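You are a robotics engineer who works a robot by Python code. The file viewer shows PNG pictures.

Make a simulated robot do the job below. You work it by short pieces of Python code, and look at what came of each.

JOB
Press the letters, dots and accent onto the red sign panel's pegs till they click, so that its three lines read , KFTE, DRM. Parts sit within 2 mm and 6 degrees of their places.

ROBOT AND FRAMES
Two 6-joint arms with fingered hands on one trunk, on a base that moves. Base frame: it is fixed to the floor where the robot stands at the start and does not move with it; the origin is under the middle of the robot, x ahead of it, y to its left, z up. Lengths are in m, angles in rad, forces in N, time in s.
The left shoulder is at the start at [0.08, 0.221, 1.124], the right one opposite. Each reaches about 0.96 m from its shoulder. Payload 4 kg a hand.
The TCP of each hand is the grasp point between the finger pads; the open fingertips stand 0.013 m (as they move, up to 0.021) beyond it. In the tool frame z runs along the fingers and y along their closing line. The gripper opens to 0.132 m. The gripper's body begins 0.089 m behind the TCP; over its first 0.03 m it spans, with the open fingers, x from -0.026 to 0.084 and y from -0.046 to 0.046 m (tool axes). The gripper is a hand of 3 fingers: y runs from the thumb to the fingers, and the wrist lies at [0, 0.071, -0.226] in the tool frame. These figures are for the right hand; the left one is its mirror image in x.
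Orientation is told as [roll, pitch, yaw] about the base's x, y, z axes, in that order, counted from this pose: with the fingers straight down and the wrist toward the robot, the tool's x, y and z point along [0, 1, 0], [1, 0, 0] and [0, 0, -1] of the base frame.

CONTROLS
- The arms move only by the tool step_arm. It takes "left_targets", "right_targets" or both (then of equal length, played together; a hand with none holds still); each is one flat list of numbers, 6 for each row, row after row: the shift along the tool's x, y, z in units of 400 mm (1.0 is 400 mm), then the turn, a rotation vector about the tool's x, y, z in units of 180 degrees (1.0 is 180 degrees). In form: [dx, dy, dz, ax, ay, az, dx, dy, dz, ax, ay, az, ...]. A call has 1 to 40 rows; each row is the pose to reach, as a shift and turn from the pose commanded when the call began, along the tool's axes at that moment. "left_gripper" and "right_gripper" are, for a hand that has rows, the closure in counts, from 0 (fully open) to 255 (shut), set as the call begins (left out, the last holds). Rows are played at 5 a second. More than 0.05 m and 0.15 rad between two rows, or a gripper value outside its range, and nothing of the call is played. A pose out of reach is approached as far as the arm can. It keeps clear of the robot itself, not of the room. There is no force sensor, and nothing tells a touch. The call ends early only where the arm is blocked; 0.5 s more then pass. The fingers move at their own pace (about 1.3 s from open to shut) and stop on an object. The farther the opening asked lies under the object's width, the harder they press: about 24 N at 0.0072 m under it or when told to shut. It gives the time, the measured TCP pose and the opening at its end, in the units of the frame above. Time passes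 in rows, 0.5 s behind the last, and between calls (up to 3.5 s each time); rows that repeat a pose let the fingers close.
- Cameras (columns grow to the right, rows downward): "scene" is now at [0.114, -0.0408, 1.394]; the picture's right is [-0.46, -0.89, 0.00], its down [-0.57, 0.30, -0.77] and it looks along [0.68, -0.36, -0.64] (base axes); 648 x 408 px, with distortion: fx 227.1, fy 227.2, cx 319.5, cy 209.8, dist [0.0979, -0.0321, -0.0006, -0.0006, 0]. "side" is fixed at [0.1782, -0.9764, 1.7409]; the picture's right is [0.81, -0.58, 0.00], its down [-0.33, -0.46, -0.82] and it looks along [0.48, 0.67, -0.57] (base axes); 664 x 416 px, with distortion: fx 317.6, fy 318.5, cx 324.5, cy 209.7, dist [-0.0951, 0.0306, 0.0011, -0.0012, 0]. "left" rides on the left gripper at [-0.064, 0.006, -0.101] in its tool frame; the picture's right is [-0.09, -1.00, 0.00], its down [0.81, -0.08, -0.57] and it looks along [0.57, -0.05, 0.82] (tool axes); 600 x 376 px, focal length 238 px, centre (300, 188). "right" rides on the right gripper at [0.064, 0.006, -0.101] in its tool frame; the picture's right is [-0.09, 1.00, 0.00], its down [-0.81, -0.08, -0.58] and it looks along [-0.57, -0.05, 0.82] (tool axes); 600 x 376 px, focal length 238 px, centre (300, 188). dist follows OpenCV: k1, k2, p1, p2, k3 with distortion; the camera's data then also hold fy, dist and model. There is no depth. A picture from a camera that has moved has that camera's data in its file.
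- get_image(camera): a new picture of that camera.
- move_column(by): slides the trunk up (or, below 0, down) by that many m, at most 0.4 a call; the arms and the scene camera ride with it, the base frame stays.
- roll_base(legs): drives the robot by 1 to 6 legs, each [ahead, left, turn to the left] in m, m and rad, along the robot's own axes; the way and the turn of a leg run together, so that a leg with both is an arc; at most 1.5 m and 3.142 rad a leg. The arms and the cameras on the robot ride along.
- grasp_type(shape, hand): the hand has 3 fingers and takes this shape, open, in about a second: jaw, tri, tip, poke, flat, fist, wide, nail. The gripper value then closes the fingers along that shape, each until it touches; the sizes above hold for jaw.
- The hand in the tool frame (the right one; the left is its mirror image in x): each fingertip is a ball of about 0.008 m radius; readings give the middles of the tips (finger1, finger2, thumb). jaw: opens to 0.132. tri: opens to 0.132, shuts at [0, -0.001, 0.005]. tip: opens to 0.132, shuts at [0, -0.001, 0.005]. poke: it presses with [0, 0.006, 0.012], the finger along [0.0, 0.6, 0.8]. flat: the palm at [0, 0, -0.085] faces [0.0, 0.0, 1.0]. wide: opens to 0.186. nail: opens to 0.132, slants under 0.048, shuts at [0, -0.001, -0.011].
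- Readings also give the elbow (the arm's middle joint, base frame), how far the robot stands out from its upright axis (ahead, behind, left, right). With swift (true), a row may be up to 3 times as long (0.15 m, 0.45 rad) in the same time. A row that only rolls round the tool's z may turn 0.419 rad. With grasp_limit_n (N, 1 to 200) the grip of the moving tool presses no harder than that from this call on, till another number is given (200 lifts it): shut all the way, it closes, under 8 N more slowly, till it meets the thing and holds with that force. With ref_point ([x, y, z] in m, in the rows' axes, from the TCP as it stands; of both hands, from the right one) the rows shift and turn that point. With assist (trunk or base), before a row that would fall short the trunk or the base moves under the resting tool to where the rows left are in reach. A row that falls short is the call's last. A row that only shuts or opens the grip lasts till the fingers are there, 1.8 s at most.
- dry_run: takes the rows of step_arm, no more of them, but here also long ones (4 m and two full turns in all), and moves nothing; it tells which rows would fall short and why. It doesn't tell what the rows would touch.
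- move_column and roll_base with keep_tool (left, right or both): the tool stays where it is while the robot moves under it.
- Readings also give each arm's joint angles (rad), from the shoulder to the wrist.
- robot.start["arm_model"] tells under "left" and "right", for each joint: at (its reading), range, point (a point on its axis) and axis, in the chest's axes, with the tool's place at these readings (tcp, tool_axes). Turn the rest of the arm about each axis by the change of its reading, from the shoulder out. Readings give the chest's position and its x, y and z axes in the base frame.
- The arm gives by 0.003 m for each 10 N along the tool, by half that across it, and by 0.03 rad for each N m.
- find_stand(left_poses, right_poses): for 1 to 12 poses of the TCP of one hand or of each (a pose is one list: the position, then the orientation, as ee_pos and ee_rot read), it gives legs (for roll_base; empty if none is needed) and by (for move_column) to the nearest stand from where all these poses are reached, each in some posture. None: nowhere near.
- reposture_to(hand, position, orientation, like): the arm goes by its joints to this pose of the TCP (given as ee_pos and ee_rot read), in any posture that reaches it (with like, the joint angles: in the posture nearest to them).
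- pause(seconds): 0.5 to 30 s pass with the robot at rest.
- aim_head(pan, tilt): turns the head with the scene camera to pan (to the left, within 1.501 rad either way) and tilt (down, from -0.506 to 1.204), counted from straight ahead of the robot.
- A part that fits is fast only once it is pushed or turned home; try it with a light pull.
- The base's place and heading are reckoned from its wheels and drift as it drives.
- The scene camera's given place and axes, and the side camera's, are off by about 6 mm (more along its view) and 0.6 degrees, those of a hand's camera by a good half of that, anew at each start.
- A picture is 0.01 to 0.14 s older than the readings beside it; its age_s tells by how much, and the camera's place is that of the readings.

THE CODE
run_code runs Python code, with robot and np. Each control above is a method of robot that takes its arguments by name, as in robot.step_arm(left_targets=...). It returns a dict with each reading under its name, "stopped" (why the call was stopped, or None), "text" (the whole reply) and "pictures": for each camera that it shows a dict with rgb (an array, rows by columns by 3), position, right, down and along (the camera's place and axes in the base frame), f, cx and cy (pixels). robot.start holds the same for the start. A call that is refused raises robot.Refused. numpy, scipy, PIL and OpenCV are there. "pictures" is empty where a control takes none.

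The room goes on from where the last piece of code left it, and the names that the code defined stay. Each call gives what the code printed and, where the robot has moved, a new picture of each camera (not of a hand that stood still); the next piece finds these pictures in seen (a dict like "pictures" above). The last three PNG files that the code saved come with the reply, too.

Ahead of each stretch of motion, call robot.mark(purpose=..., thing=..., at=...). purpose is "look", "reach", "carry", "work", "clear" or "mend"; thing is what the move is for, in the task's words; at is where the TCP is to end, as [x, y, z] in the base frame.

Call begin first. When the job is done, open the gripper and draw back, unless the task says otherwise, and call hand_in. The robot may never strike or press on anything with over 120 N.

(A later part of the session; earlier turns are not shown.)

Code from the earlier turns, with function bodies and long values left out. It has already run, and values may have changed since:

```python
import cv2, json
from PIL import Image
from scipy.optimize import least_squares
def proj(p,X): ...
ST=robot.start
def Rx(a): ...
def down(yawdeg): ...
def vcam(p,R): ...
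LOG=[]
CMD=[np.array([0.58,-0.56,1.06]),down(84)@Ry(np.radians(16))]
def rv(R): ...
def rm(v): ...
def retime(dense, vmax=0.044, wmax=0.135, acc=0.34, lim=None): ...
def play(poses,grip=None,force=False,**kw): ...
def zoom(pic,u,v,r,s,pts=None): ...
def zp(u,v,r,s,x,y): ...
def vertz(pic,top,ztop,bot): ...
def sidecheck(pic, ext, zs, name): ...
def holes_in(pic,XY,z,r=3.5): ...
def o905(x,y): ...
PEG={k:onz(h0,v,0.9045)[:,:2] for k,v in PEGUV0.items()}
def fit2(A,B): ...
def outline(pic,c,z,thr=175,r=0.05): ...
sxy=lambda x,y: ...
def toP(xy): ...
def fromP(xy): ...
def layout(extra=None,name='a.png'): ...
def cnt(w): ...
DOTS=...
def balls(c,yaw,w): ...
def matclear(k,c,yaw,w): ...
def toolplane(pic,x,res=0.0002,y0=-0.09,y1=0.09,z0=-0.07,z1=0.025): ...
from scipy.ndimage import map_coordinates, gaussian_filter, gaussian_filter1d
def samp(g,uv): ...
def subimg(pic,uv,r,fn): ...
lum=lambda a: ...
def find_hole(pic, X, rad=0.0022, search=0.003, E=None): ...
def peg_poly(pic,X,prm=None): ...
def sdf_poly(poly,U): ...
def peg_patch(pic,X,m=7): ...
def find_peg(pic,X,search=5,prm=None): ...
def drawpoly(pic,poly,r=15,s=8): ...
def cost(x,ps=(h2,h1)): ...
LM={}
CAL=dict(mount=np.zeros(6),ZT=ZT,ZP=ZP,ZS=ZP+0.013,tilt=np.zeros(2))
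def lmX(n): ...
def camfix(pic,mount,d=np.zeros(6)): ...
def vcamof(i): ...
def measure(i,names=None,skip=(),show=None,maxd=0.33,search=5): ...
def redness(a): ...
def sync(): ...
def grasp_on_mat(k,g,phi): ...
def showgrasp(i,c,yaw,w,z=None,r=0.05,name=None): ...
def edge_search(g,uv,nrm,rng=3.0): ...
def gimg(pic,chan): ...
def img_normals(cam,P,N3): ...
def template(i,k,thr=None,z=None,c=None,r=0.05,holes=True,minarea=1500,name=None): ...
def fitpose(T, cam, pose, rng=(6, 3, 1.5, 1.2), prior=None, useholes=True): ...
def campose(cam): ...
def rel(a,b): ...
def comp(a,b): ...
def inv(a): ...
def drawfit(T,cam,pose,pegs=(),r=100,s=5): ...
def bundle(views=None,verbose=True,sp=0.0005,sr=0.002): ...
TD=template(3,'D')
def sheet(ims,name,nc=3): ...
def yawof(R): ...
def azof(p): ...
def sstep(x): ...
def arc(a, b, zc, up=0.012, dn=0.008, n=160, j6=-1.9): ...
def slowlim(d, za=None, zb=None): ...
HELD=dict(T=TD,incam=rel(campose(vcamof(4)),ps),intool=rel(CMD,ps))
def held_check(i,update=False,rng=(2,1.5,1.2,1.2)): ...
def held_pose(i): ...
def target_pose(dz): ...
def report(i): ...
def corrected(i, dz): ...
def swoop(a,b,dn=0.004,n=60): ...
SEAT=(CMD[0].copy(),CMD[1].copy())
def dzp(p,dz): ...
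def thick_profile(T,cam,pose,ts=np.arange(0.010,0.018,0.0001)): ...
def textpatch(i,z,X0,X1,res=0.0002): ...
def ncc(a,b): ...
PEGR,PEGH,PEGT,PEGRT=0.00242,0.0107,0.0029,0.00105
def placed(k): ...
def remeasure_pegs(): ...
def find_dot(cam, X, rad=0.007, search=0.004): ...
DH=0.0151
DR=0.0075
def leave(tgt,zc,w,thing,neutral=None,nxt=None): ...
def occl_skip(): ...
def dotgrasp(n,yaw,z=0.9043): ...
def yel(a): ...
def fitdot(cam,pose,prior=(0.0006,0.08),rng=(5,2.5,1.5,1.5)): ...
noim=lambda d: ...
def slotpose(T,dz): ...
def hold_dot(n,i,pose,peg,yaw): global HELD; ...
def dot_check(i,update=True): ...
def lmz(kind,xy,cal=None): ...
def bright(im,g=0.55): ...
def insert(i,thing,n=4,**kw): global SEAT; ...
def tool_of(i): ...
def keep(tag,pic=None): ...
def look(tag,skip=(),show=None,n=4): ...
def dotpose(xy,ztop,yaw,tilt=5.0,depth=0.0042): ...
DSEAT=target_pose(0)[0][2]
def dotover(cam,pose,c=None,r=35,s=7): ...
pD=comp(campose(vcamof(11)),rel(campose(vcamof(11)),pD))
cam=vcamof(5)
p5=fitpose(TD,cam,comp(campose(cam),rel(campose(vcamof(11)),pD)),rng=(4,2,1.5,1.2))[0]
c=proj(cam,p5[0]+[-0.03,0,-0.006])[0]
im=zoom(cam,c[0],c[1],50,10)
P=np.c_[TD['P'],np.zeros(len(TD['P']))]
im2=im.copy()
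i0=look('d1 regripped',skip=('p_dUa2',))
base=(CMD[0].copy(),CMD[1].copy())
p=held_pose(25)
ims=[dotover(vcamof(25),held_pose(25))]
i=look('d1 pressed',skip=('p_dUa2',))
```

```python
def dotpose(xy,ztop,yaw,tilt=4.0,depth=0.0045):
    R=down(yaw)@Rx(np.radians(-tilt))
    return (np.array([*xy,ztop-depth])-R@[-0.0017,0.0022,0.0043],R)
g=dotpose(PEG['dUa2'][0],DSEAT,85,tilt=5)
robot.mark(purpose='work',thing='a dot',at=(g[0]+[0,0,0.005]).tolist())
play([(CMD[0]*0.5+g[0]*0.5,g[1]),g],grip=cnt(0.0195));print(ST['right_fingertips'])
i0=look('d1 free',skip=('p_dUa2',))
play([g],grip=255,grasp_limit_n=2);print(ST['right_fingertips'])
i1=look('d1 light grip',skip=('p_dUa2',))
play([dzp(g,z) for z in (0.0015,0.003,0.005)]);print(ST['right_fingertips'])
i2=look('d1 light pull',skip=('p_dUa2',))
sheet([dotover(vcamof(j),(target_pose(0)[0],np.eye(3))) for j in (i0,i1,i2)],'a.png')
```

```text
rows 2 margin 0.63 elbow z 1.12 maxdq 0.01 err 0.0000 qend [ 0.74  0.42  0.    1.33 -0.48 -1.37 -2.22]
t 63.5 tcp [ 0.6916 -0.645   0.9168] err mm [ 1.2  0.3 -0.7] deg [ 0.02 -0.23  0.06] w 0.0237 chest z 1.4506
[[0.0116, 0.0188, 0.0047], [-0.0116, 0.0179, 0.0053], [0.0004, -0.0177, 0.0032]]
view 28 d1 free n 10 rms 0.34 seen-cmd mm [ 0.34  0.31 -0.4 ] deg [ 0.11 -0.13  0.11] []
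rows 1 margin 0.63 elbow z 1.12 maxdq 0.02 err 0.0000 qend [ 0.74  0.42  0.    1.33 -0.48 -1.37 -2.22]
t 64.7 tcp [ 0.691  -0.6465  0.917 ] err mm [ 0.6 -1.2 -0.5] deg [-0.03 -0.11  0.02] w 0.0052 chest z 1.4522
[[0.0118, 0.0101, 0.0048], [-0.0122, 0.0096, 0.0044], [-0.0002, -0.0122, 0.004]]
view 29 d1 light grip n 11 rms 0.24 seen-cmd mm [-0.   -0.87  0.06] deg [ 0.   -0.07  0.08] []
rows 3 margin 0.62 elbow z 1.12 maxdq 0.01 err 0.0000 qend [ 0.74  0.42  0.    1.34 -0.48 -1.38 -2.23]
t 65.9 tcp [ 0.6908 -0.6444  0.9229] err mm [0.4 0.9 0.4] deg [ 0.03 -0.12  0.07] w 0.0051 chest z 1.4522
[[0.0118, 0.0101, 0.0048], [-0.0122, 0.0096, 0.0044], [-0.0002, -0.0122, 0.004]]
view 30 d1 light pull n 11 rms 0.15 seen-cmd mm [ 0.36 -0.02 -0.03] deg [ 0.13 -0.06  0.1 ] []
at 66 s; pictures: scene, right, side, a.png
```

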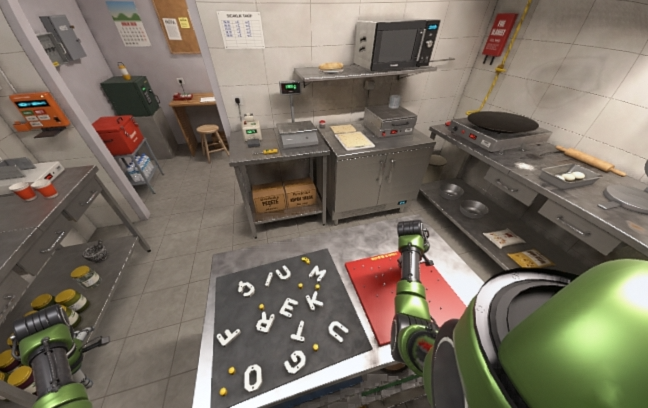

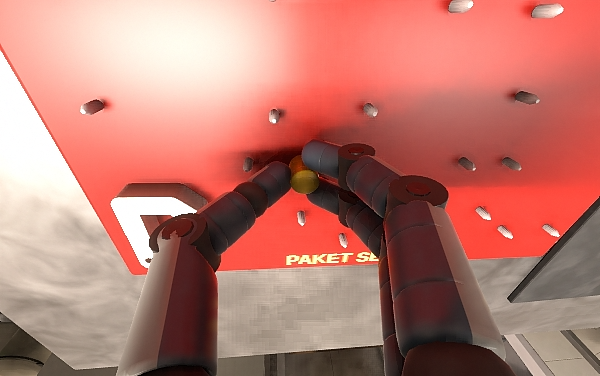

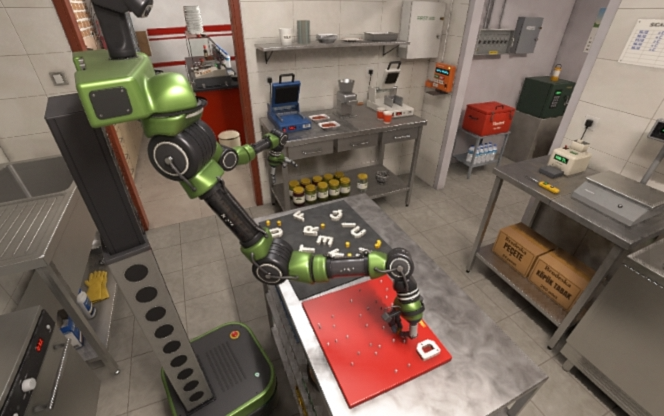

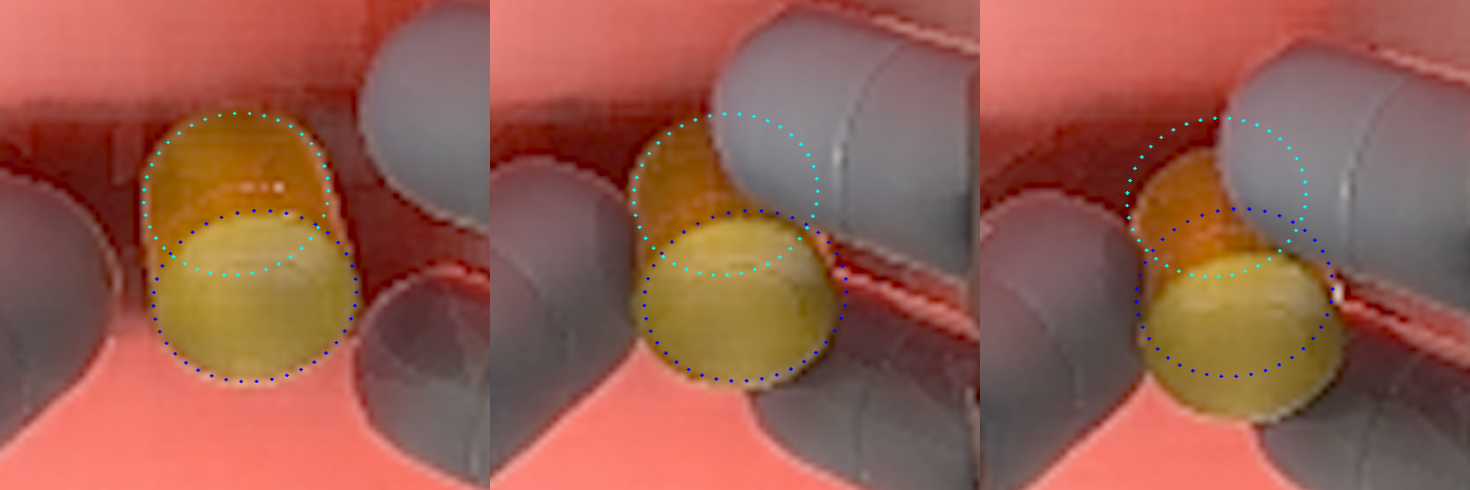

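```python
robot.mark(purpose='mend',thing='a dot',at=g[0].tolist())
play([dzp(g,z) for z in (0.009,0.0135,0.0135,0.010,0.006,0.0025,0.0005)])
i=look('d1 set',skip=('p_dUa2',));ims=[dotover(vcamof(i),(target_pose(0)[0],np.eye(3)))]
TOFF=np.array([-0.0017,0,0])   # where the hand's middle lies in my calibrated tool frame
def thumbpose(X,R,tip=(0,-0.018,0.004)):
    return (np.array(X)+[0,0,0.008]-R@(np.array(tip)+TOFF),R)
PR=thumbpose([*PEG['dUa2'][0],DSEAT],g[1])
def hop(a,b,top,n=7):
    # up from a, over at height top, down to b
    t=np.linspace(0,1,80)[:,None];A=np.r_[a[0][:2],top];B=np.r_[b[0][:2],top];M=(A+B)/2
    a1=a[0]+(A-a[0])*0.7;b1=b[0]+(B-b[0])*0.3
    P=np.vstack([a[0]+(a1-a[0])*t,(1-t)**2*a1+2*t*(1-t)*A+t*t*M,(1-t)**2*M+2*t*(1-t)*B+t*t*b1,b1+(b[0]-b1)*t])
    s=np.clip(np.linalg.norm((P-a[0])[:,:2],axis=1)/max(np.linalg.norm((b[0]-a[0])[:2]),1e-9),0,1);w=rv(a[1].T@b[1])
    d=[(p,a[1]@rm(w*x)) for p,x in zip(P,s)]
    return retime(d,vmax=0.007,acc=0.6)
poses=[dzp(g,0.0005)]+hop(dzp(g,0.0005),dzp(PR,0.001),PR[0][2]+0.005)
print(np.round([p[0]-g[0] for p in poses],4))
robot.mark(purpose='work',thing='a dot',at=PR[0].tolist())
play(poses,grip=cnt(0.0195),grasp_limit_n=200);print(ST['right_fingertips'])
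i=look('thumb over d1',skip=('p_dUa2',));ims.append(dotover(vcamof(i),(target_pose(0)[0],np.eye(3))))
sheet(ims,'a.png',2)
```

```text
rows 7 margin 0.60 elbow z 1.12 maxdq 0.01 err 0.0000 qend [ 0.74  0.42  0.    1.33 -0.48 -1.37 -2.22]
t 67.7 tcp [ 0.6914 -0.6445  0.9192] err mm [1.  0.8 1.2] deg [ 0.03 -0.12  0.02] w 0.0051 chest z 1.4522
view 31 d1 set n 11 rms 0.26 seen-cmd mm [ 0.6  -0.06  0.74] deg [ 0.09 -0.12  0.07] []
[[0.     0.     0.0005]
 [0.     0.     0.0022]
 [0.     0.     0.0072]
 [0.     0.     0.0134]
 [0.0003 0.0034 0.018 ]
 [0.0008 0.0094 0.019 ]
 [0.0014 0.0155 0.0187]
 [0.0018 0.0199 0.0167]
 [0.0018 0.02   0.015 ]]
rows 9 margin 0.57 elbow z 1.12 maxdq 0.02 err 0.0000 qend [ 0.71  0.39  0.    1.42 -0.49 -1.44 -2.22]
t 71.0 tcp [ 0.6928 -0.6268  0.9352] err mm [ 0.6 -1.4  2.8] deg [-0.33 -0.26  0.12] w 0.02 chest z 1.4516
[[0.0122, 0.0173, 0.0065], [-0.0125, 0.017, 0.0061], [0.0004, -0.0212, 0.0052]]
view 32 thumb over d1 n 10 rms 0.35 seen-cmd mm [ 0.6  -1.91  2.49] deg [-0.27 -0.18  0.02] []
at 71 s; pictures: scene, right, side, a.png
```

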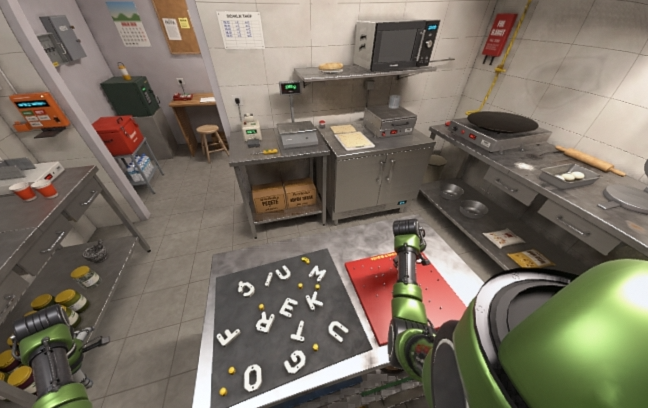

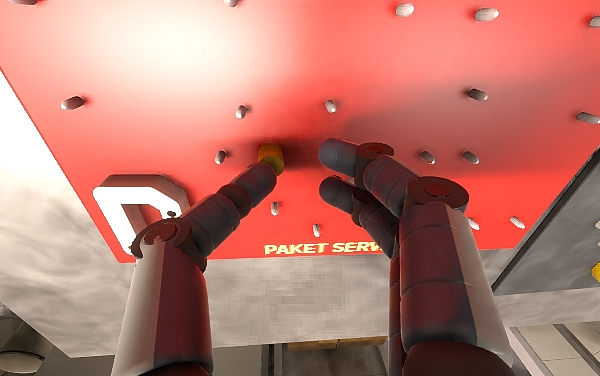

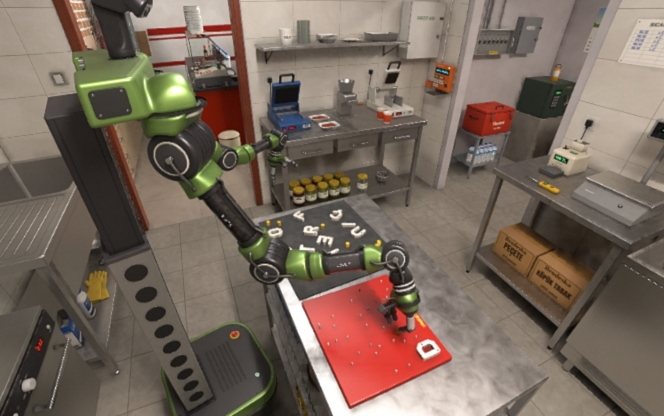

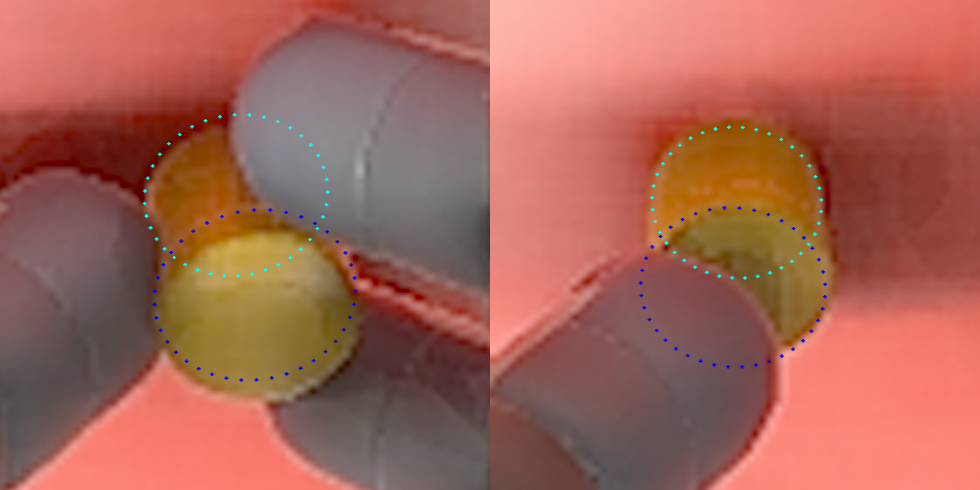

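```python
play([dzp(PR,0.006)]);print(ST['right_fingertips'])
i=look('thumb over d1',skip=('p_dUa2',));cam=vcamof(i)
p,R=tool_of(i);tp=p+R@(np.array(ST['right_fingertips'][2])+TOFF);print('thumb ball rel. dot top',np.round((tp-[*PEG['dUa2'][0],DSEAT])*1e3,1))
sheet([dotover(cam,(target_pose(dz)[0],np.eye(3))) for dz in (0,0.0015)],'a.png',2)
```

```text
rows 1 margin 0.55 elbow z 1.12 maxdq 0.01 err 0.0000 qend [ 0.71  0.39  0.    1.44 -0.49 -1.45 -2.23]
t 72.1 tcp [ 0.6927 -0.6258  0.9383] err mm [ 0.5 -0.4  0.9] deg [ 0.08 -0.18  0.07] w 0.0176 chest z 1.4526
[[0.0122, 0.0173, 0.0065], [-0.0125, 0.017, 0.0061], [-0.0005, -0.0176, 0.0038]]
view 33 thumb over d1 n 11 rms 0.38 seen-cmd mm [ 0.64  0.27 -0.18] deg [ 0.13 -0.07  0.09] []
thumb ball rel. dot top [ 1.3  0.7 14. ]
at 72 s; pictures: scene, side, a.png
```

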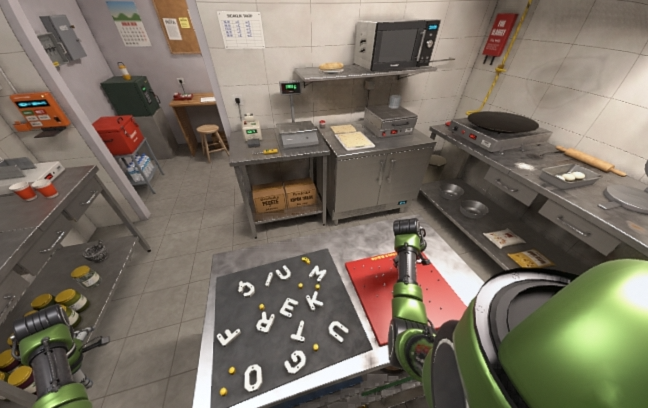

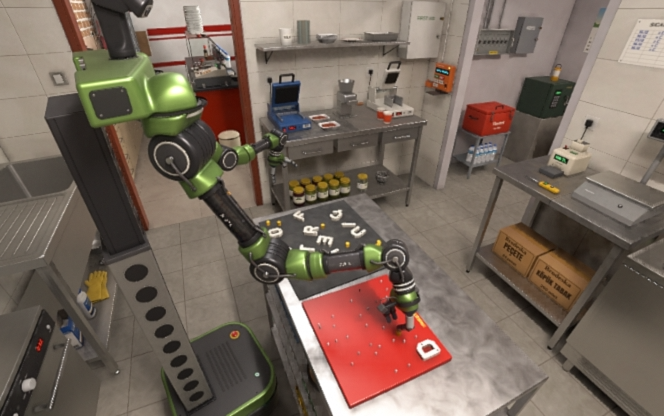

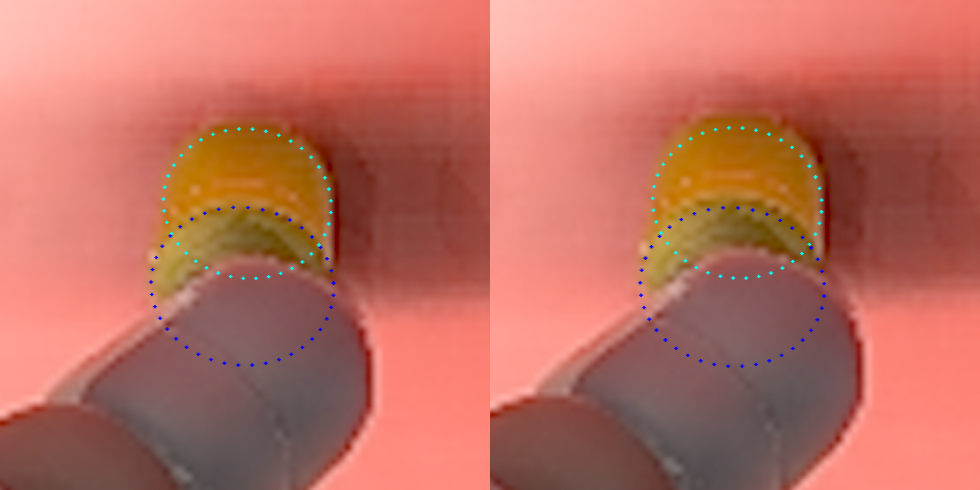

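```python
ims=[]
robot.mark(purpose='work',thing='a dot',at=PR[0].tolist())
for rows in ([0.002,-0.002],[-0.007],[-0.0125]):
    play([dzp(PR,z) for z in rows]);print(ST['right_fingertips'])
    i=look('thumb press',skip=('p_dUa2',));cam=vcamof(i)
    p,R=tool_of(i);tp=p+R@(np.array(ST['right_fingertips'][2])+TOFF);rel_=(tp-[*PEG['dUa2'][0],DSEAT])*1e3;print('   thumb ball rel. dot top',np.round(rel_,1))
    ims.append(dotover(cam,(target_pose(0)[0],np.eye(3))))
    if np.hypot(*rel_[:2])>4.5: break
sheet(ims,'a.png',3)
```

```text
rows 2 margin 0.57 elbow z 1.12 maxdq 0.02 err 0.0000 qend [ 0.71  0.38  0.    1.42 -0.49 -1.43 -2.22]
t 72.9 tcp [ 0.6921 -0.627   0.9357] err mm [-0.1 -1.6  6.3] deg [-0.27 -0.26 -0.05] w 0.0189 chest z 1.4521
[[0.0122, 0.0173, 0.0065], [-0.0125, 0.017, 0.0061], [-0.0001, -0.0167, 0.0033]]
view 34 thumb press n 11 rms 3.56 seen-cmd mm [ 0.35 -1.48  5.46] deg [-0.34 -0.32 -0.01] ['p_Ub_1']
   thumb ball rel. dot top [ 0.7 -0.3 12.4]
rows 1 margin 0.59 elbow z 1.12 maxdq 0.04 err 0.0000 qend [ 0.71  0.38  0.    1.4  -0.49 -1.42 -2.21]
t 73.7 tcp [ 0.6922 -0.6274  0.9353] err mm [-0.  -2.  10.9] deg [-0.97 -0.37 -0.07] w 0.0189 chest z 1.4524
[[0.0122, 0.0173, 0.0065], [-0.0125, 0.017, 0.0061], [-0.0001, -0.0167, 0.0033]]
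view 35 thumb press n 11 rms 0.34 seen-cmd mm [ 0.34 -1.94 10.11] deg [-0.89 -0.37 -0.02] []
   thumb ball rel. dot top [ 0.7 -0.9 12.2]
rows 1 margin 0.61 elbow z 1.12 maxdq 0.06 err 0.0000 qend [ 0.71  0.39  0.    1.37 -0.49 -1.4  -2.2 ]
t 74.6 tcp [ 0.6915 -0.6278  0.9352] err mm [-0.7 -2.4 16.3] deg [-1.53 -0.26 -0.23] w 0.0189 chest z 1.4521
[[0.0122, 0.0173, 0.0065], [-0.0125, 0.017, 0.0061], [0.0002, -0.0156, 0.0034]]
view 36 thumb press n 10 rms 0.36 seen-cmd mm [ 0.37 -2.31 15.31] deg [-1.46 -0.25 -0.1 ] []
   thumb ball rel. dot top [ 0.5 -0.1 12. ]
at 75 s; pictures: scene, right, side, a.png
```

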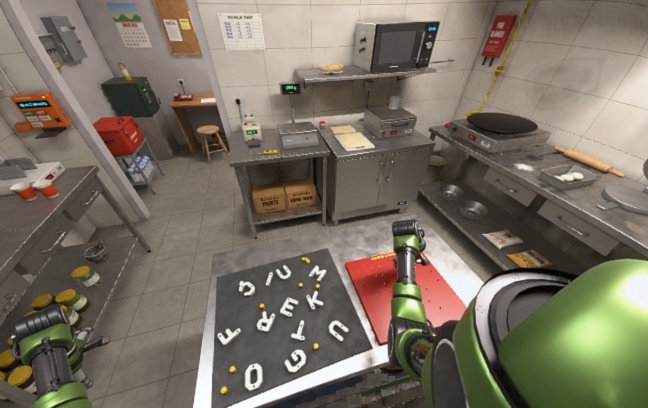

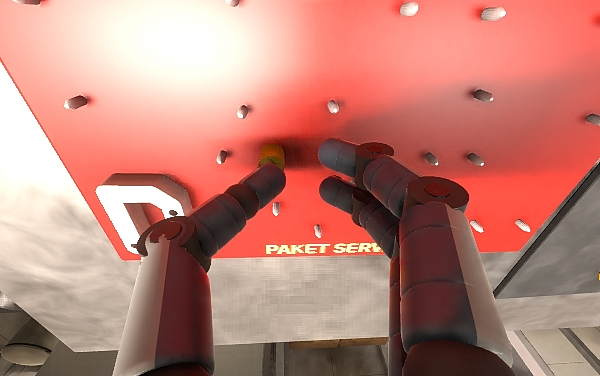

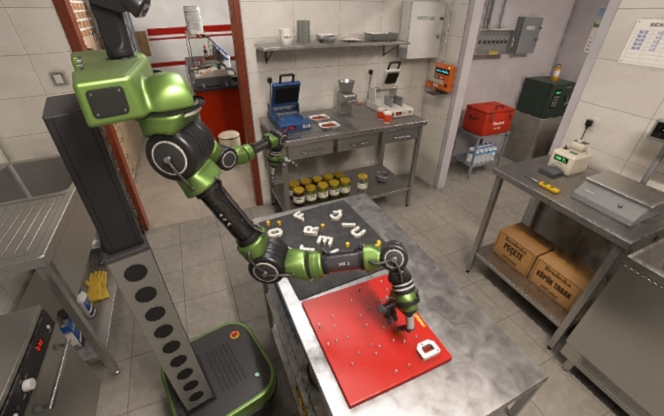

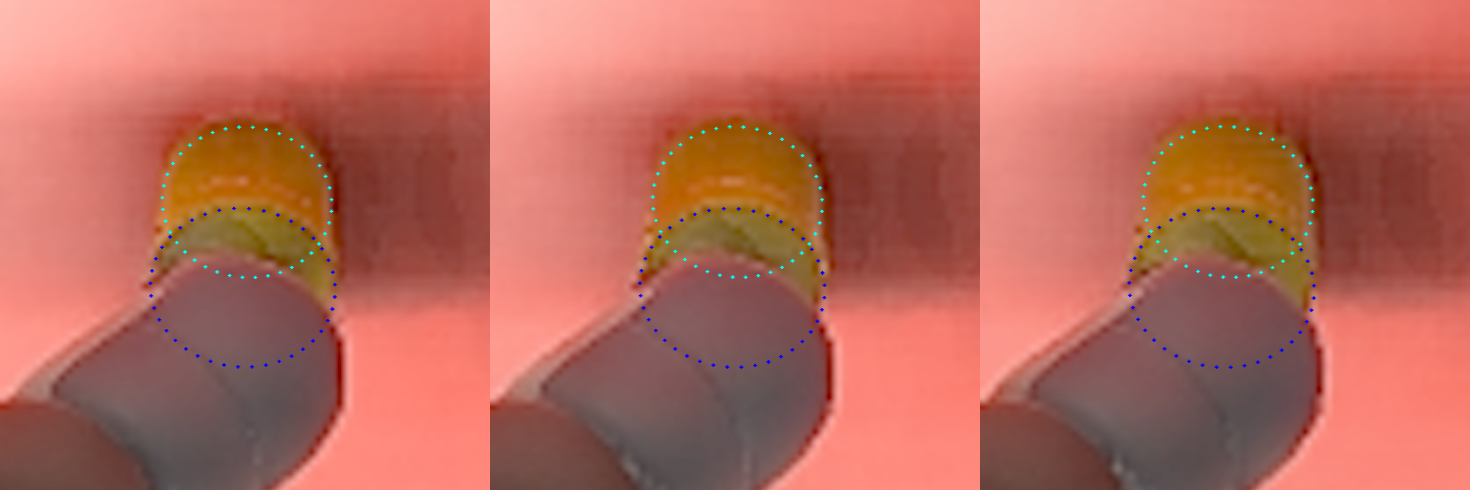

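```python
LOG[34]['obs'].pop('p_Ub_1')
g=dotpose(PEG['dUa2'][0],DSEAT+0.001,85,tilt=3)
def hop(a,b,top,vmax=0.008):
    t=np.linspace(0,1,60)[:,None];A=np.r_[a[0][:2],top];B=np.r_[b[0][:2],top];M=(A+B)/2
    a1=A-[0,0,min(0.003,top-a[0][2])];b1=B-[0,0,min(0.003,top-b[0][2])]
    P=np.vstack([a[0]+(a1-a[0])*t,(1-t)**2*a1+2*t*(1-t)*A+t*t*M,(1-t)**2*M+2*t*(1-t)*B+t*t*b1,b1+(b[0]-b1)*t])
    s=np.clip(np.linalg.norm((P-a[0])[:,:2],axis=1)/max(np.linalg.norm((b[0]-a[0])[:2]),1e-9),0,1);w=rv(a[1].T@b[1])
    d=[(p,a[1]@rm(w*x)) for p,x in zip(P,s)]
    return retime(d,vmax=vmax,acc=0.6)
robot.mark(purpose='work',thing='a dot',at=g[0].tolist())
play(hop(CMD,g,PR[0][2]+0.011));print(ST['right_fingertips'])
i0=look('d1 free',skip=('p_dUa2',))
play([g],grip=255,grasp_limit_n=2);print(ST['right_fingertips'])
i1=look('d1 light grip',skip=('p_dUa2',))
play([dzp(g,z) for z in (0.0015,0.003)]);print(ST['right_fingertips'])
i2=look('d1 light pull',skip=('p_dUa2',))
sheet([dotover(vcamof(j),(target_pose(0)[0],np.eye(3))) for j in (i0,i1,i2)],'a.png')
sheet([zoom(LOG[3]['pic'],286,311,20,10),zoom(LOG[13]['pic'],234,342,20,10),zoom(LOG[3]['pic'],387,361,20,10)],'b.png')
```

```text
rows 10 margin 0.56 elbow z 1.12 maxdq 0.05 err 0.0000 qend [ 0.73  0.41  0.    1.33 -0.52 -1.35 -2.2 ]
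t 77.2 tcp [ 0.6905 -0.6458  0.919 ] err mm [ 0.1 -0.6  0.4] deg [ 0.14 -0.18  0.02] w 0.0184 chest z 1.4524
[[0.0122, 0.0173, 0.0065], [-0.0125, 0.017, 0.0061], [0.0001, -0.0186, 0.0042]]
view 37 d1 free n 12 rms 0.53 seen-cmd mm [0.34 0.2  0.4 ] deg [ 0.08 -0.13 -0.01] []
rows 1 margin 0.64 elbow z 1.12 maxdq 0.01 err 0.0000 qend [ 0.73  0.4   0.    1.36 -0.52 -1.36 -2.21]
t 78.5 tcp [ 0.6903 -0.6442  0.9175] err mm [-0.1  1.  -1.1] deg [ 0.14 -0.18 -0.1 ] w 0.0058 chest z 1.4517
[[0.012, 0.0109, 0.0049], [-0.0121, 0.0107, 0.0056], [-0.0001, -0.0132, 0.004]]
view 38 d1 light grip n 11 rms 0.33 seen-cmd mm [-0.07 -0.31 -0.72] deg [ 0.21 -0.08 -0.04] []
rows 2 margin 0.64 elbow z 1.12 maxdq 0.01 err 0.0000 qend [ 0.73  0.4   0.    1.37 -0.52 -1.37 -2.21]
t 79.3 tcp [ 0.6905 -0.6449  0.9195] err mm [ 0.1  0.3 -2.1] deg [ 0.15 -0.07 -0.09] w 0.0047 chest z 1.4517
[[0.0121, 0.0113, 0.006], [-0.0121, 0.0107, 0.0056], [-0.0001, -0.0132, 0.004]]
view 39 d1 light pull n 11 rms 0.28 seen-cmd mm [ 0.11 -0.48 -2.56] deg [ 0.27  0.01 -0.01] []
at 79 s; pictures: scene, right, side, a.png, b.png
```

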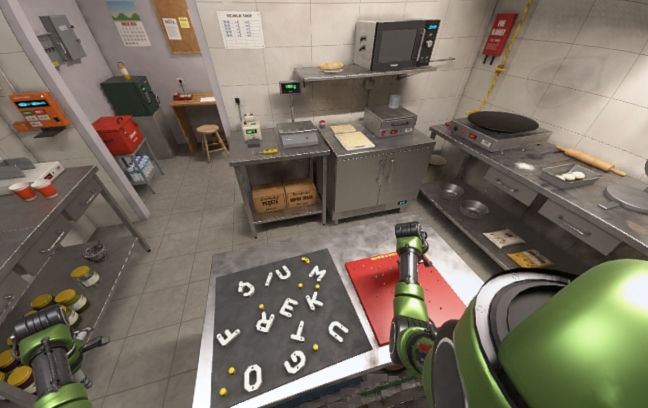

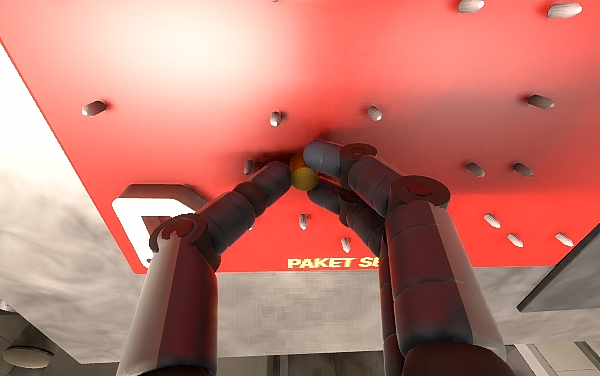

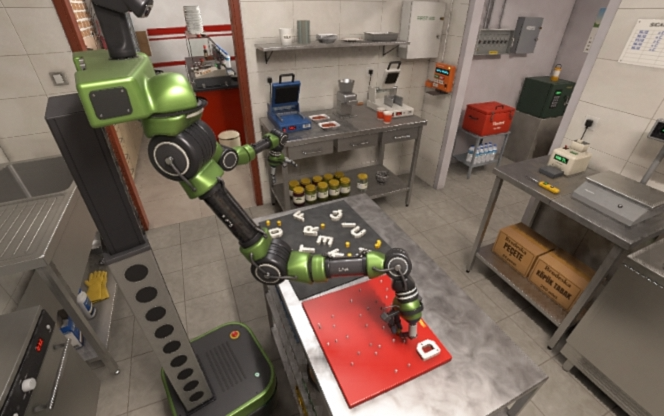

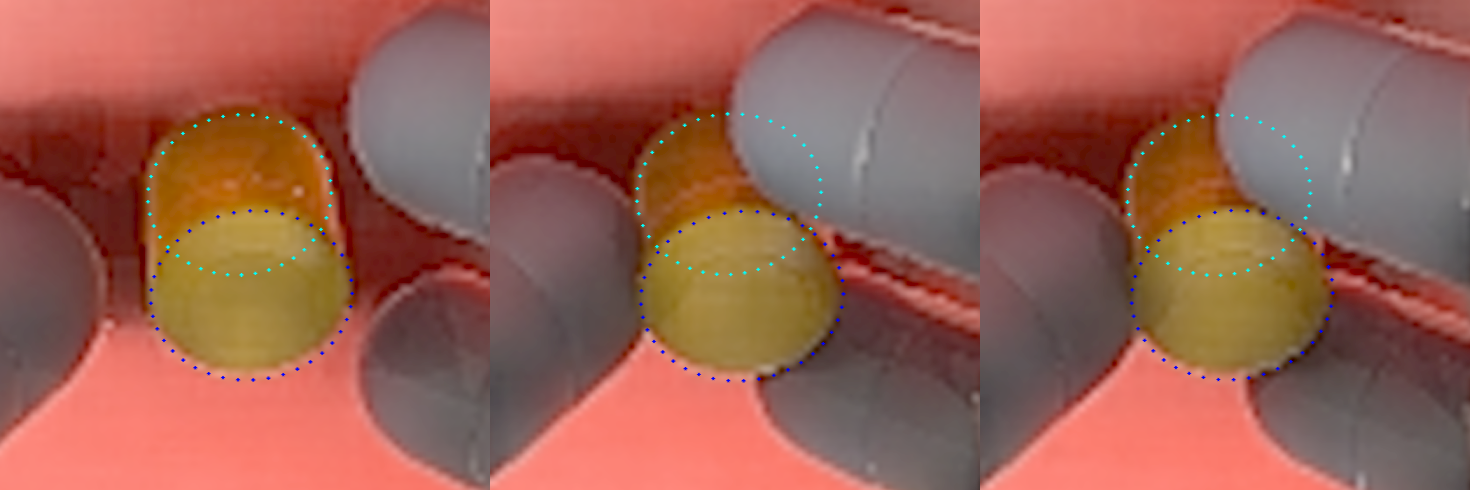

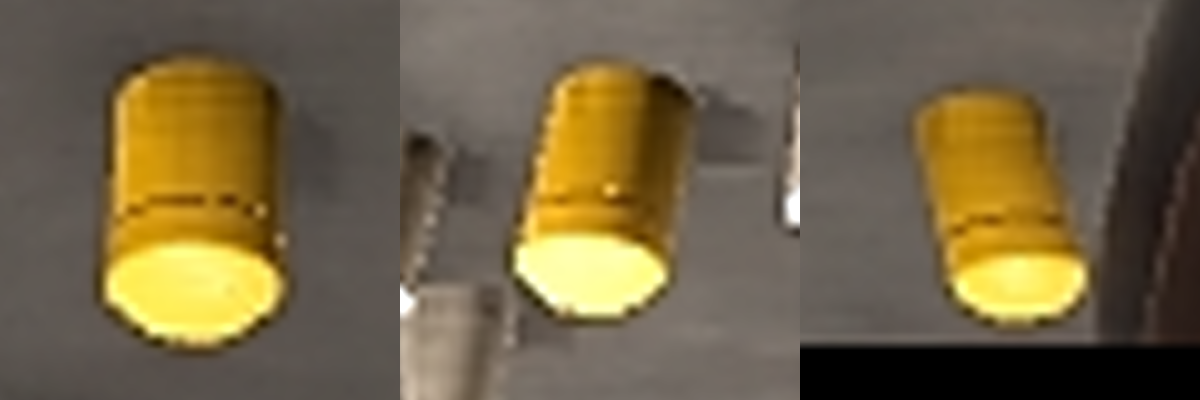

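```python
def tipcheck(cam,pose,T,depths=(0.0024,0.0036),r=9,s=20):
    out=[];an=np.linspace(0,2*np.pi,24,endpoint=False);D=np.c_[np.cos(an),np.sin(an),0*an]
    for hh in T['H']:
        X=pose[1]@[*hh,0]+pose[0];c=proj(cam,X)[0];im=bright(zoom(cam,c[0],c[1],r,s),.7);im2=im.copy()
        for P,col in ((X+0.0028*D,(0,255,0)),(X+PEGRT*D-[0,0,depths[0]],(0,0,255)),(X+PEGRT*D-[0,0,depths[1]],(0,255,255))):
            for x in (proj(cam,P)-c+r)*s*16: cv2.circle(im2,(int(x[0]),int(x[1])),20,col,-1,cv2.LINE_AA,4)
        out+=[im,im2]
    return out
ims=[]
for j in (9,11):
    cam=vcamof(j);ps,info=fitpose(TD,cam,pD,rng=(3,2,1.5,1.2));print(j,np.round(ps[0],4),info['mad']);ims+=tipcheck(cam,ps,TD)
for j in (33,):
    cam=vcamof(j);ps,info=fitpose(TD,cam,pD,rng=(3,2,1.5,1.2),prior=(0.002,0.003),useholes=False);print(j,np.round(ps[0],4),info);ims+=tipcheck(cam,ps,TD)
sheet(ims,'a.png',4)
for j in (15,16,25,32,33,36,39):
    ps,info=fitpose(TD,vcamof(j),pD,rng=(3,2,1.5,1.2),prior=(0.002,0.003),useholes=False);print(j,np.round(ps[0],4),info['inl'])
print(PEG['D'].mean(0),CAL)
```

```text
9 [ 0.7235 -0.7339  0.9157] 0.098
11 [ 0.7237 -0.7338  0.9157] 0.107
33 [ 0.7241 -0.7336  0.915 ] {'n': 206, 'inl': 206, 'mad': 0.119, 'bias': 0.17, 'holes': 0, 'herr': []}
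15 [ 0.7241 -0.7338  0.9149] 170
16 [ 0.7244 -0.7337  0.9146] 157
25 [ 0.724  -0.7337  0.915 ] 168
32 [ 0.7243 -0.7337  0.9147] 183
33 [ 0.7241 -0.7336  0.915 ] 206
36 [ 0.724  -0.7335  0.9152] 191
39 [ 0.7238 -0.7334  0.9154] 142
[ 0.7238142  -0.73372466] {'mount': array([ 0.0005186 , -0.00101166, -0.00217996, -0.00487762, -0.0003844 ,
       -0.00058353]), 'ZT': np.float64(0.9017144884716763), 'ZP': np.float64(0.9014935498882635), 'ZS': np.float64(0.9144935571583026), 'tilt': array([ 0.00072308, -0.00010418])}
at 79 s; pictures: a.png
```

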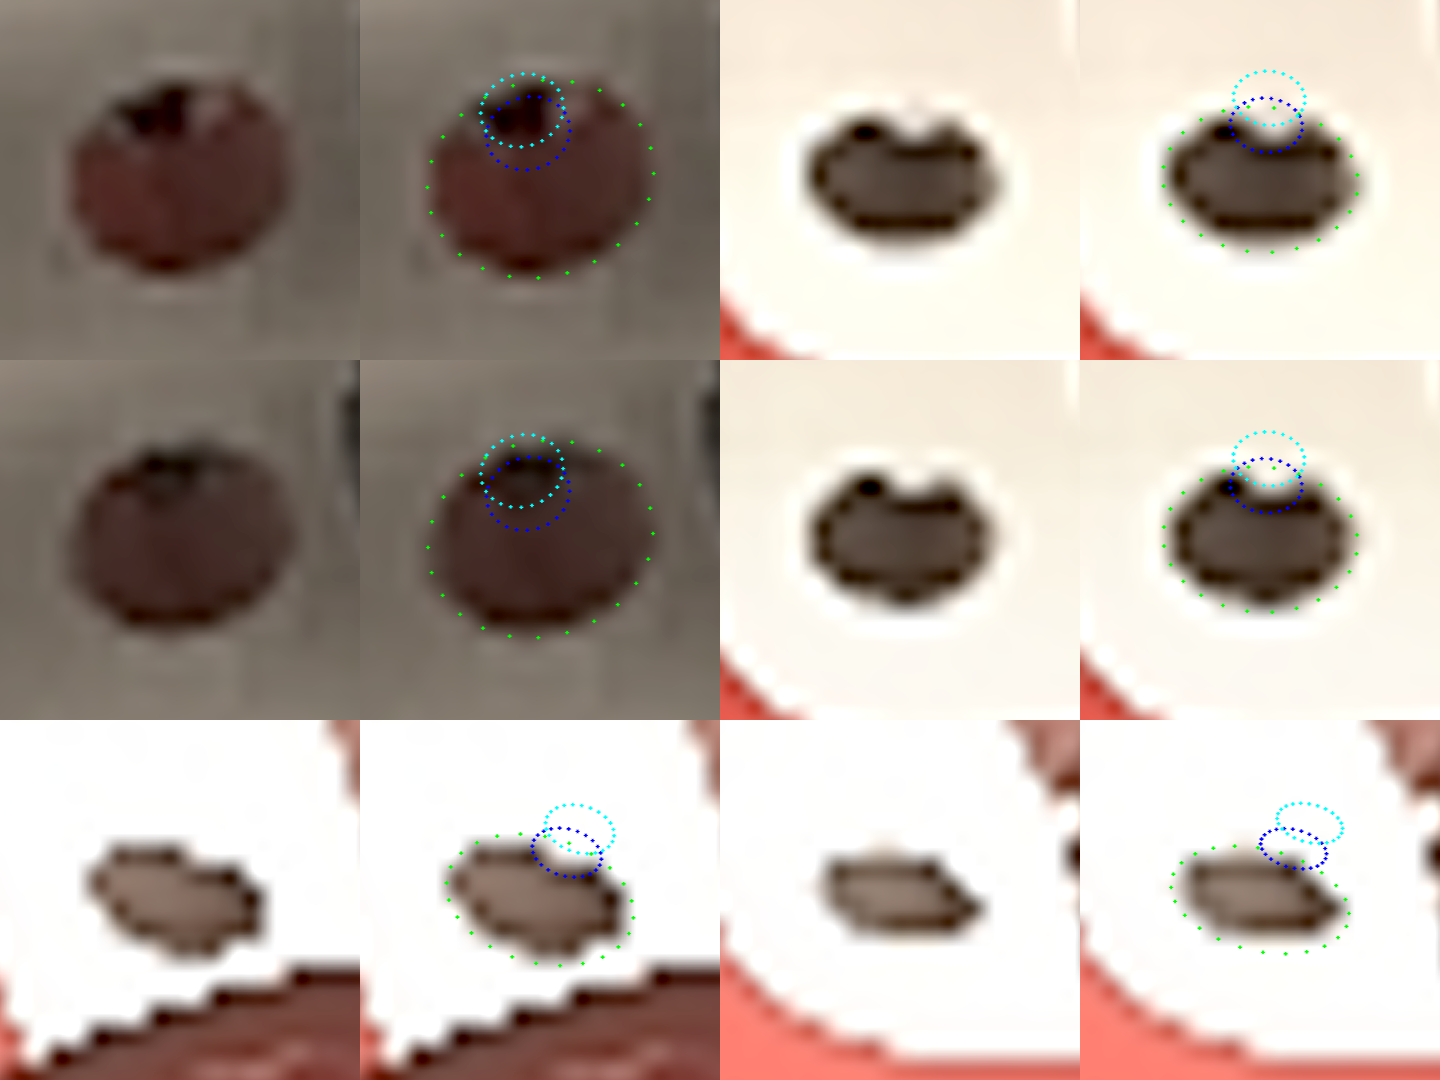

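```python
def fitdot(cam,pose,prior=0.06,rng=(4,2.5,1.5,1.5)):
    a=cam['rgb'].astype(float);g2=gaussian_filter(np.clip(a[...,1]-a[...,2],0,None),0.6);t,R=pose[0].copy(),pose[1].copy()
    for it,rg in enumerate(rng):
        v=R.T@(cam['position']-t);va=np.arctan2(v[1],v[0]);ha=np.arccos(DR/np.hypot(v[0],v[1]))
        at=va+np.pi+np.linspace(-1,1,36)*(np.pi-ha+0.3);Dt=np.c_[np.cos(at),np.sin(at),0*at]
        ab=va+np.linspace(-ha,ha,36);Db=np.c_[np.cos(ab),np.sin(ab),0*ab]
        PP=np.vstack([DR*Dt,DR*Db-[0,0,DH]]);uv,nn=img_normals(cam,PP@R.T+t,(np.vstack([Dt,Db])@R.T,R[:,2]));kind=np.r_[np.zeros(36),np.ones(36)]
        s,gr,ins,ok=edge_search(g2,uv,nn,rg);ok&=gr>2.5
        # drop points where a finger lies in front
        cb=proj(cam,t-R[:,2]*DH)[0];ok&=~((kind==1)&(uv[:,0]-cb[0]>HIDE))
        PP,NN,TG,kind=PP[ok],nn[ok],(uv+s[:,None]*nn)[ok],kind[ok]
        def res(x):
            R1=rm([x[2],x[3],0])@R;t1=t+[x[0],x[1],0]
            e=((proj(cam,PP@R1.T+t1)-TG)*NN).sum(1)/0.3
            return np.r_[np.where(e>0,e*0.6,e),rv(R1@pose[1].T)[:2]/prior]
        f=least_squares(res,np.zeros(4),loss='cauchy' if it else 'soft_l1',f_scale=1.0 if it>1 else 3,x_scale=[1e-3]*2+[1e-2]*2)
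        t=t+[f.x[0],f.x[1],0];R=rm([f.x[2],f.x[3],0])@R
    e=f.fun[:len(PP)]*.3
    return (t,R),dict(top=int((np.abs(e[kind==0])<.5).sum()),foot=int((np.abs(e[kind==1])<.5).sum()),mad=round(float(np.median(np.abs(e))),2),im=dotover(cam,(t,R)))
HIDE=-2
for j,X in ((13,[*DOTS['d1'],.9038]),(14,[*DOTS['d1'],.9038]),(23,target_pose(0)[0]),(28,target_pose(0)[0]),(37,target_pose(-.001)[0]),(39,target_pose(-.001)[0])):
    p1,inf=fitdot(vcamof(j),(np.array(X),np.eye(3)));Rt=tool_of(j)[1];print(j,np.round(Rt.T@(p1[0]-X)*1e3,2),np.round(np.degrees(Rt.T@rv(p1[1])),1),noim(inf))
def dot_check(i,update=True):
    cam=vcamof(i);p0=held_pose(i);p1,inf=fitdot(cam,p0,prior=0.03,rng=(3,2,1.5,1.5))
    print('in hand: shift',np.round(CMD[1].T@(p1[0]-p0[0])*1e3,2),'deg',np.round(np.degrees(CMD[1].T@rv(p1[1]@p0[1].T)),1),noim(inf))
    if update: HELD['incam']=rel(campose(cam),p1)
    return inf['im']
LM['p_dUa2_0']['gone']=True;DONE=['D?','dUa2']
def dotgrasp(n,yaw): return dotpose(DOTS[n],0.9038,yaw,tilt=4,depth=0.0028)
def goto_next(tgt,neutral,w,thing,nxt,zc=0.95,limit=200,dn=0.022):
    d=arc(neutral,tgt,zc,up=0.018,dn=dn)
    poses=[neutral]+retime(d,lim=slowlim(d,za=1,zb=1))
    robot.mark(purpose='reach',thing=nxt,at=tgt[0].tolist())
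    return play(poses,grip=cnt(w),grasp_limit_n=limit)
print(matclear('d5',dotgrasp('d5',140)[0][:2],140,0.02))
goto_next(dotgrasp('d5',140),dzp(g,0.0003),0.0195,'a dot','a dot');print(ST['right_fingertips'])
i=look('at d5');p0,inf=fitdot(vcamof(i),(np.array([*DOTS['d5'],.9038]),np.eye(3)),prior=0.005);print(np.round(CMD[1].T@(p0[0]-CMD[0])*1e3,1),noim(inf))
Image.fromarray(inf['im']).save('a.png')
```

```text
13 [-0.05  0.97 -0.  ] [-0.6  2.   0. ] {'top': 35, 'foot': 16, 'mad': 0.06}
14 [-1.54  0.2  -0.01] [3.3 6.2 0.1] {'top': 35, 'foot': 16, 'mad': 0.19}
23 [-0.48  0.01  0.  ] [0.7 1.5 0.1] {'top': 34, 'foot': 18, 'mad': 0.08}
28 [-0.26  0.03  0.  ] [0.4 3.1 0.3] {'top': 34, 'foot': 18, 'mad': 0.08}
37 [ 0.06 -0.1  -0.01] [ 1.2 -1.6 -0.1] {'top': 35, 'foot': 14, 'mad': 0.07}
39 [-0.18 -0.06 -0.  ] [1.  1.2 0.1] {'top': 34, 'foot': 18, 'mad': 0.11}
{'G': np.float64(16.5), 'd5': np.float64(3.6)}
rows 18 margin 0.35 elbow z 1.07 maxdq 0.14 err 0.0000 qend [-0.33 -0.26  0.    2.1  -0.53 -1.49 -2.17]
t 84.1 tcp [ 0.6119 -0.1833  0.9059] err mm [-0.2 -0.3  0.8] deg [-0.3   0.26  0.23] w 0.0187 chest z 1.4523
[[0.0119, 0.0182, 0.0061], [-0.0123, 0.0182, 0.0051], [-0.0006, -0.0185, 0.0039]]
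view 40 at d5 n 6 rms 0.13 seen-cmd mm [-0.35 -0.5  -0.38] deg [-0.28 -0.04  0.24] []
[-1.4  1.9  1.5] {'top': 36, 'foot': 18, 'mad': 0.11}
at 84 s; pictures: scene, right, side, a.png
```

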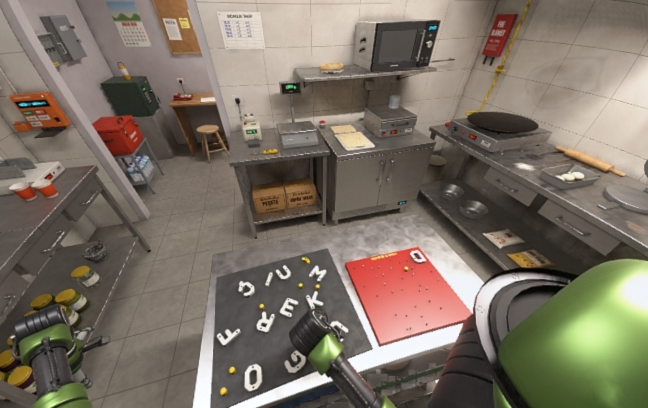

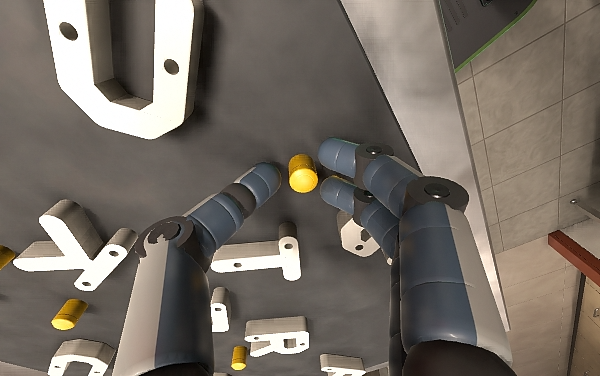

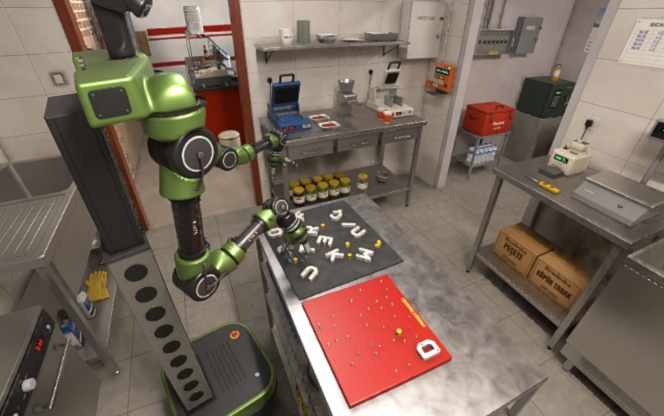

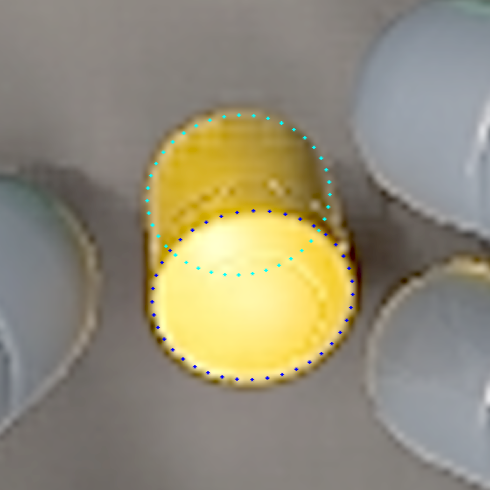

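```python
def fitdot(cam,pose,prior=0.06,rng=(4,2.5,1.5,1.5),bias=0.35):
    a=cam['rgb'].astype(float);g2=gaussian_filter(np.clip(a[...,1]-a[...,2],0,None),0.6);t,R=pose[0].copy(),pose[1].copy()
    for it,rg in enumerate(rng):
        v=R.T@(cam['position']-t);va=np.arctan2(v[1],v[0]);ha=np.arccos(DR/np.hypot(v[0],v[1]))
        at=va+np.pi+np.linspace(-1,1,36)*(np.pi-ha+0.3);Dt=np.c_[np.cos(at),np.sin(at),0*at]
        ab=va+np.linspace(-ha,ha,36);Db=np.c_[np.cos(ab),np.sin(ab),0*ab]
        PP=np.vstack([DR*Dt,DR*Db-[0,0,DH]]);uv,nn=img_normals(cam,PP@R.T+t,(np.vstack([Dt,Db])@R.T,R[:,2]));kind=np.r_[np.zeros(36),np.ones(36)]
        s,gr,ins,ok=edge_search(g2,uv,nn,rg);ok&=gr>2.5
        cb=proj(cam,t-R[:,2]*DH)[0];ok&=~((kind==1)&(uv[:,0]-cb[0]>HIDE))
        PP,NN,TG,kind=PP[ok],nn[ok],(uv+(s-bias)[:,None]*nn)[ok],kind[ok]
        def res(x):
            R1=rm([x[2],x[3],0])@R;t1=t+[x[0],x[1],0]
            e=((proj(cam,PP@R1.T+t1)-TG)*NN).sum(1)/0.3
            return np.r_[np.where(e>0,e*0.6,e),rv(R1@pose[1].T)[:2]/prior]
        f=least_squares(res,np.zeros(4),loss='cauchy' if it else 'soft_l1',f_scale=1.0 if it>1 else 3,x_scale=[1e-3]*2+[1e-2]*2)
        t=t+[f.x[0],f.x[1],0];R=rm([f.x[2],f.x[3],0])@R
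    e=f.fun[:len(PP)]*.3
    return (t,R),dict(top=int((np.abs(e[kind==0])<.5).sum()),foot=int((np.abs(e[kind==1])<.5).sum()),mad=round(float(np.median(np.abs(e))),2),im=dotover(cam,(t,R)))
for j,X in ((13,[*DOTS['d1'],.9038]),(40,[*DOTS['d5'],.9038]),(37,[*PEG['dUa2'][0],DSEAT-.001])):
    p1,inf=fitdot(vcamof(j),(np.array(X),np.eye(3)));Rt=tool_of(j)[1];print(j,np.round(Rt.T@(p1[0]-X)*1e3,2),np.round(np.degrees(Rt.T@rv(p1[1])),1),noim(inf))
def dot_pick_carry(n,peg,yaw,p0,force=4,zc=0.95):
    robot.mark(purpose='reach',thing='a dot',at=CMD[0].tolist())
    play([(CMD[0].copy(),CMD[1].copy())],grip=255,grasp_limit_n=force);print(ST['right_fingertips'])
    i=look(n+' gripped');p1,inf=fitdot(vcamof(i),p0)
    print('moved',np.round(CMD[1].T@(p1[0]-p0[0])*1e3,2),np.round(np.degrees(CMD[1].T@rv(p1[1])),1),noim(inf))
    if inf['top']<22 or np.linalg.norm(rv(p1[1]))>0.16: Image.fromarray(inf['im']).save('a.png');raise RuntimeError('check grasp')
    hold_dot(n,i,p1,peg,yaw)
    goal=comp(target_pose(0.0107+0.0025),inv(HELD['intool']))
    d=arc(CMD,goal,zc,up=0.016,dn=0.006)
    robot.mark(purpose='carry',thing='a dot',at=(goal[0]-[0,0,0.0135]).tolist())
    play(retime(d,lim=slowlim(d,za=1,zb=1)));print(ST['right_fingertips'])
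    i=look(n+' over peg',skip=('p_'+peg,));im=dot_check(i);report(i)
    sheet([inf['im'],im],'a.png',2);return i
i=dot_pick_carry('d5','dUa1',77.6,p0)
```

```text
13 [0.5  1.06 0.  ] [-1.4 -0.9  0. ] {'top': 36, 'foot': 16, 'mad': 0.03}
40 [ 0.57 -0.5  -0.03] [-1.4 -0.9 -0.1] {'top': 36, 'foot': 17, 'mad': 0.08}
37 [ 0.44 -0.1  -0.01] [ 0.8 -4.2 -0.2] {'top': 36, 'foot': 16, 'mad': 0.12}
rows 1 margin 0.47 elbow z 1.08 maxdq 0.01 err 0.0000 qend [-0.32 -0.26  0.    2.1  -0.53 -1.49 -2.18]
t 85.4 tcp [ 0.612  -0.1835  0.9058] err mm [-0.1 -0.5  0.7] deg [-0.3   0.26  0.23] w 0.003 chest z 1.4523
[[0.0115, 0.01, 0.0046], [-0.0122, 0.0105, 0.0058], [-0.0007, -0.0114, 0.0036]]
view 41 d5 gripped n 6 rms 0.22 seen-cmd mm [-0.42 -0.8  -0.71] deg [-0.3  -0.02  0.23] []
moved [-0.23  1.72  0.12] [-2.4 -0.1  0. ] {'top': 31, 'foot': 14, 'mad': 0.15}
rows 18 margin 0.36 elbow z 1.08 maxdq 0.14 err 0.0000 qend [ 0.76  0.47  0.    1.29 -0.57 -1.4  -2.12]
t 90.2 tcp [ 0.6838 -0.6769  0.9316] err mm [ 0.6 -1.4 -1.2] deg [0.2  0.06 0.23] w 0.003 chest z 1.4522
[[0.012, 0.0088, 0.0059], [-0.012, 0.0112, 0.0061], [0.0005, -0.0108, 0.0034]]
view 42 d5 over peg n 11 rms 0.38 seen-cmd mm [ 0.31 -1.37 -1.13] deg [0.2  0.08 0.19] []
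in hand: shift [-0.21  0.09  0.  ] deg [ 0.6 -0.4 -0. ] {'top': 26, 'foot': 14, 'mad': 0.13}
above seat 12.78 mm hole-peg xy mm [[1.58, -1.39]] tilt/yaw deg [-0.33 -0.41 -0.03]
at 90 s; pictures: scene, right, side, a.png
```

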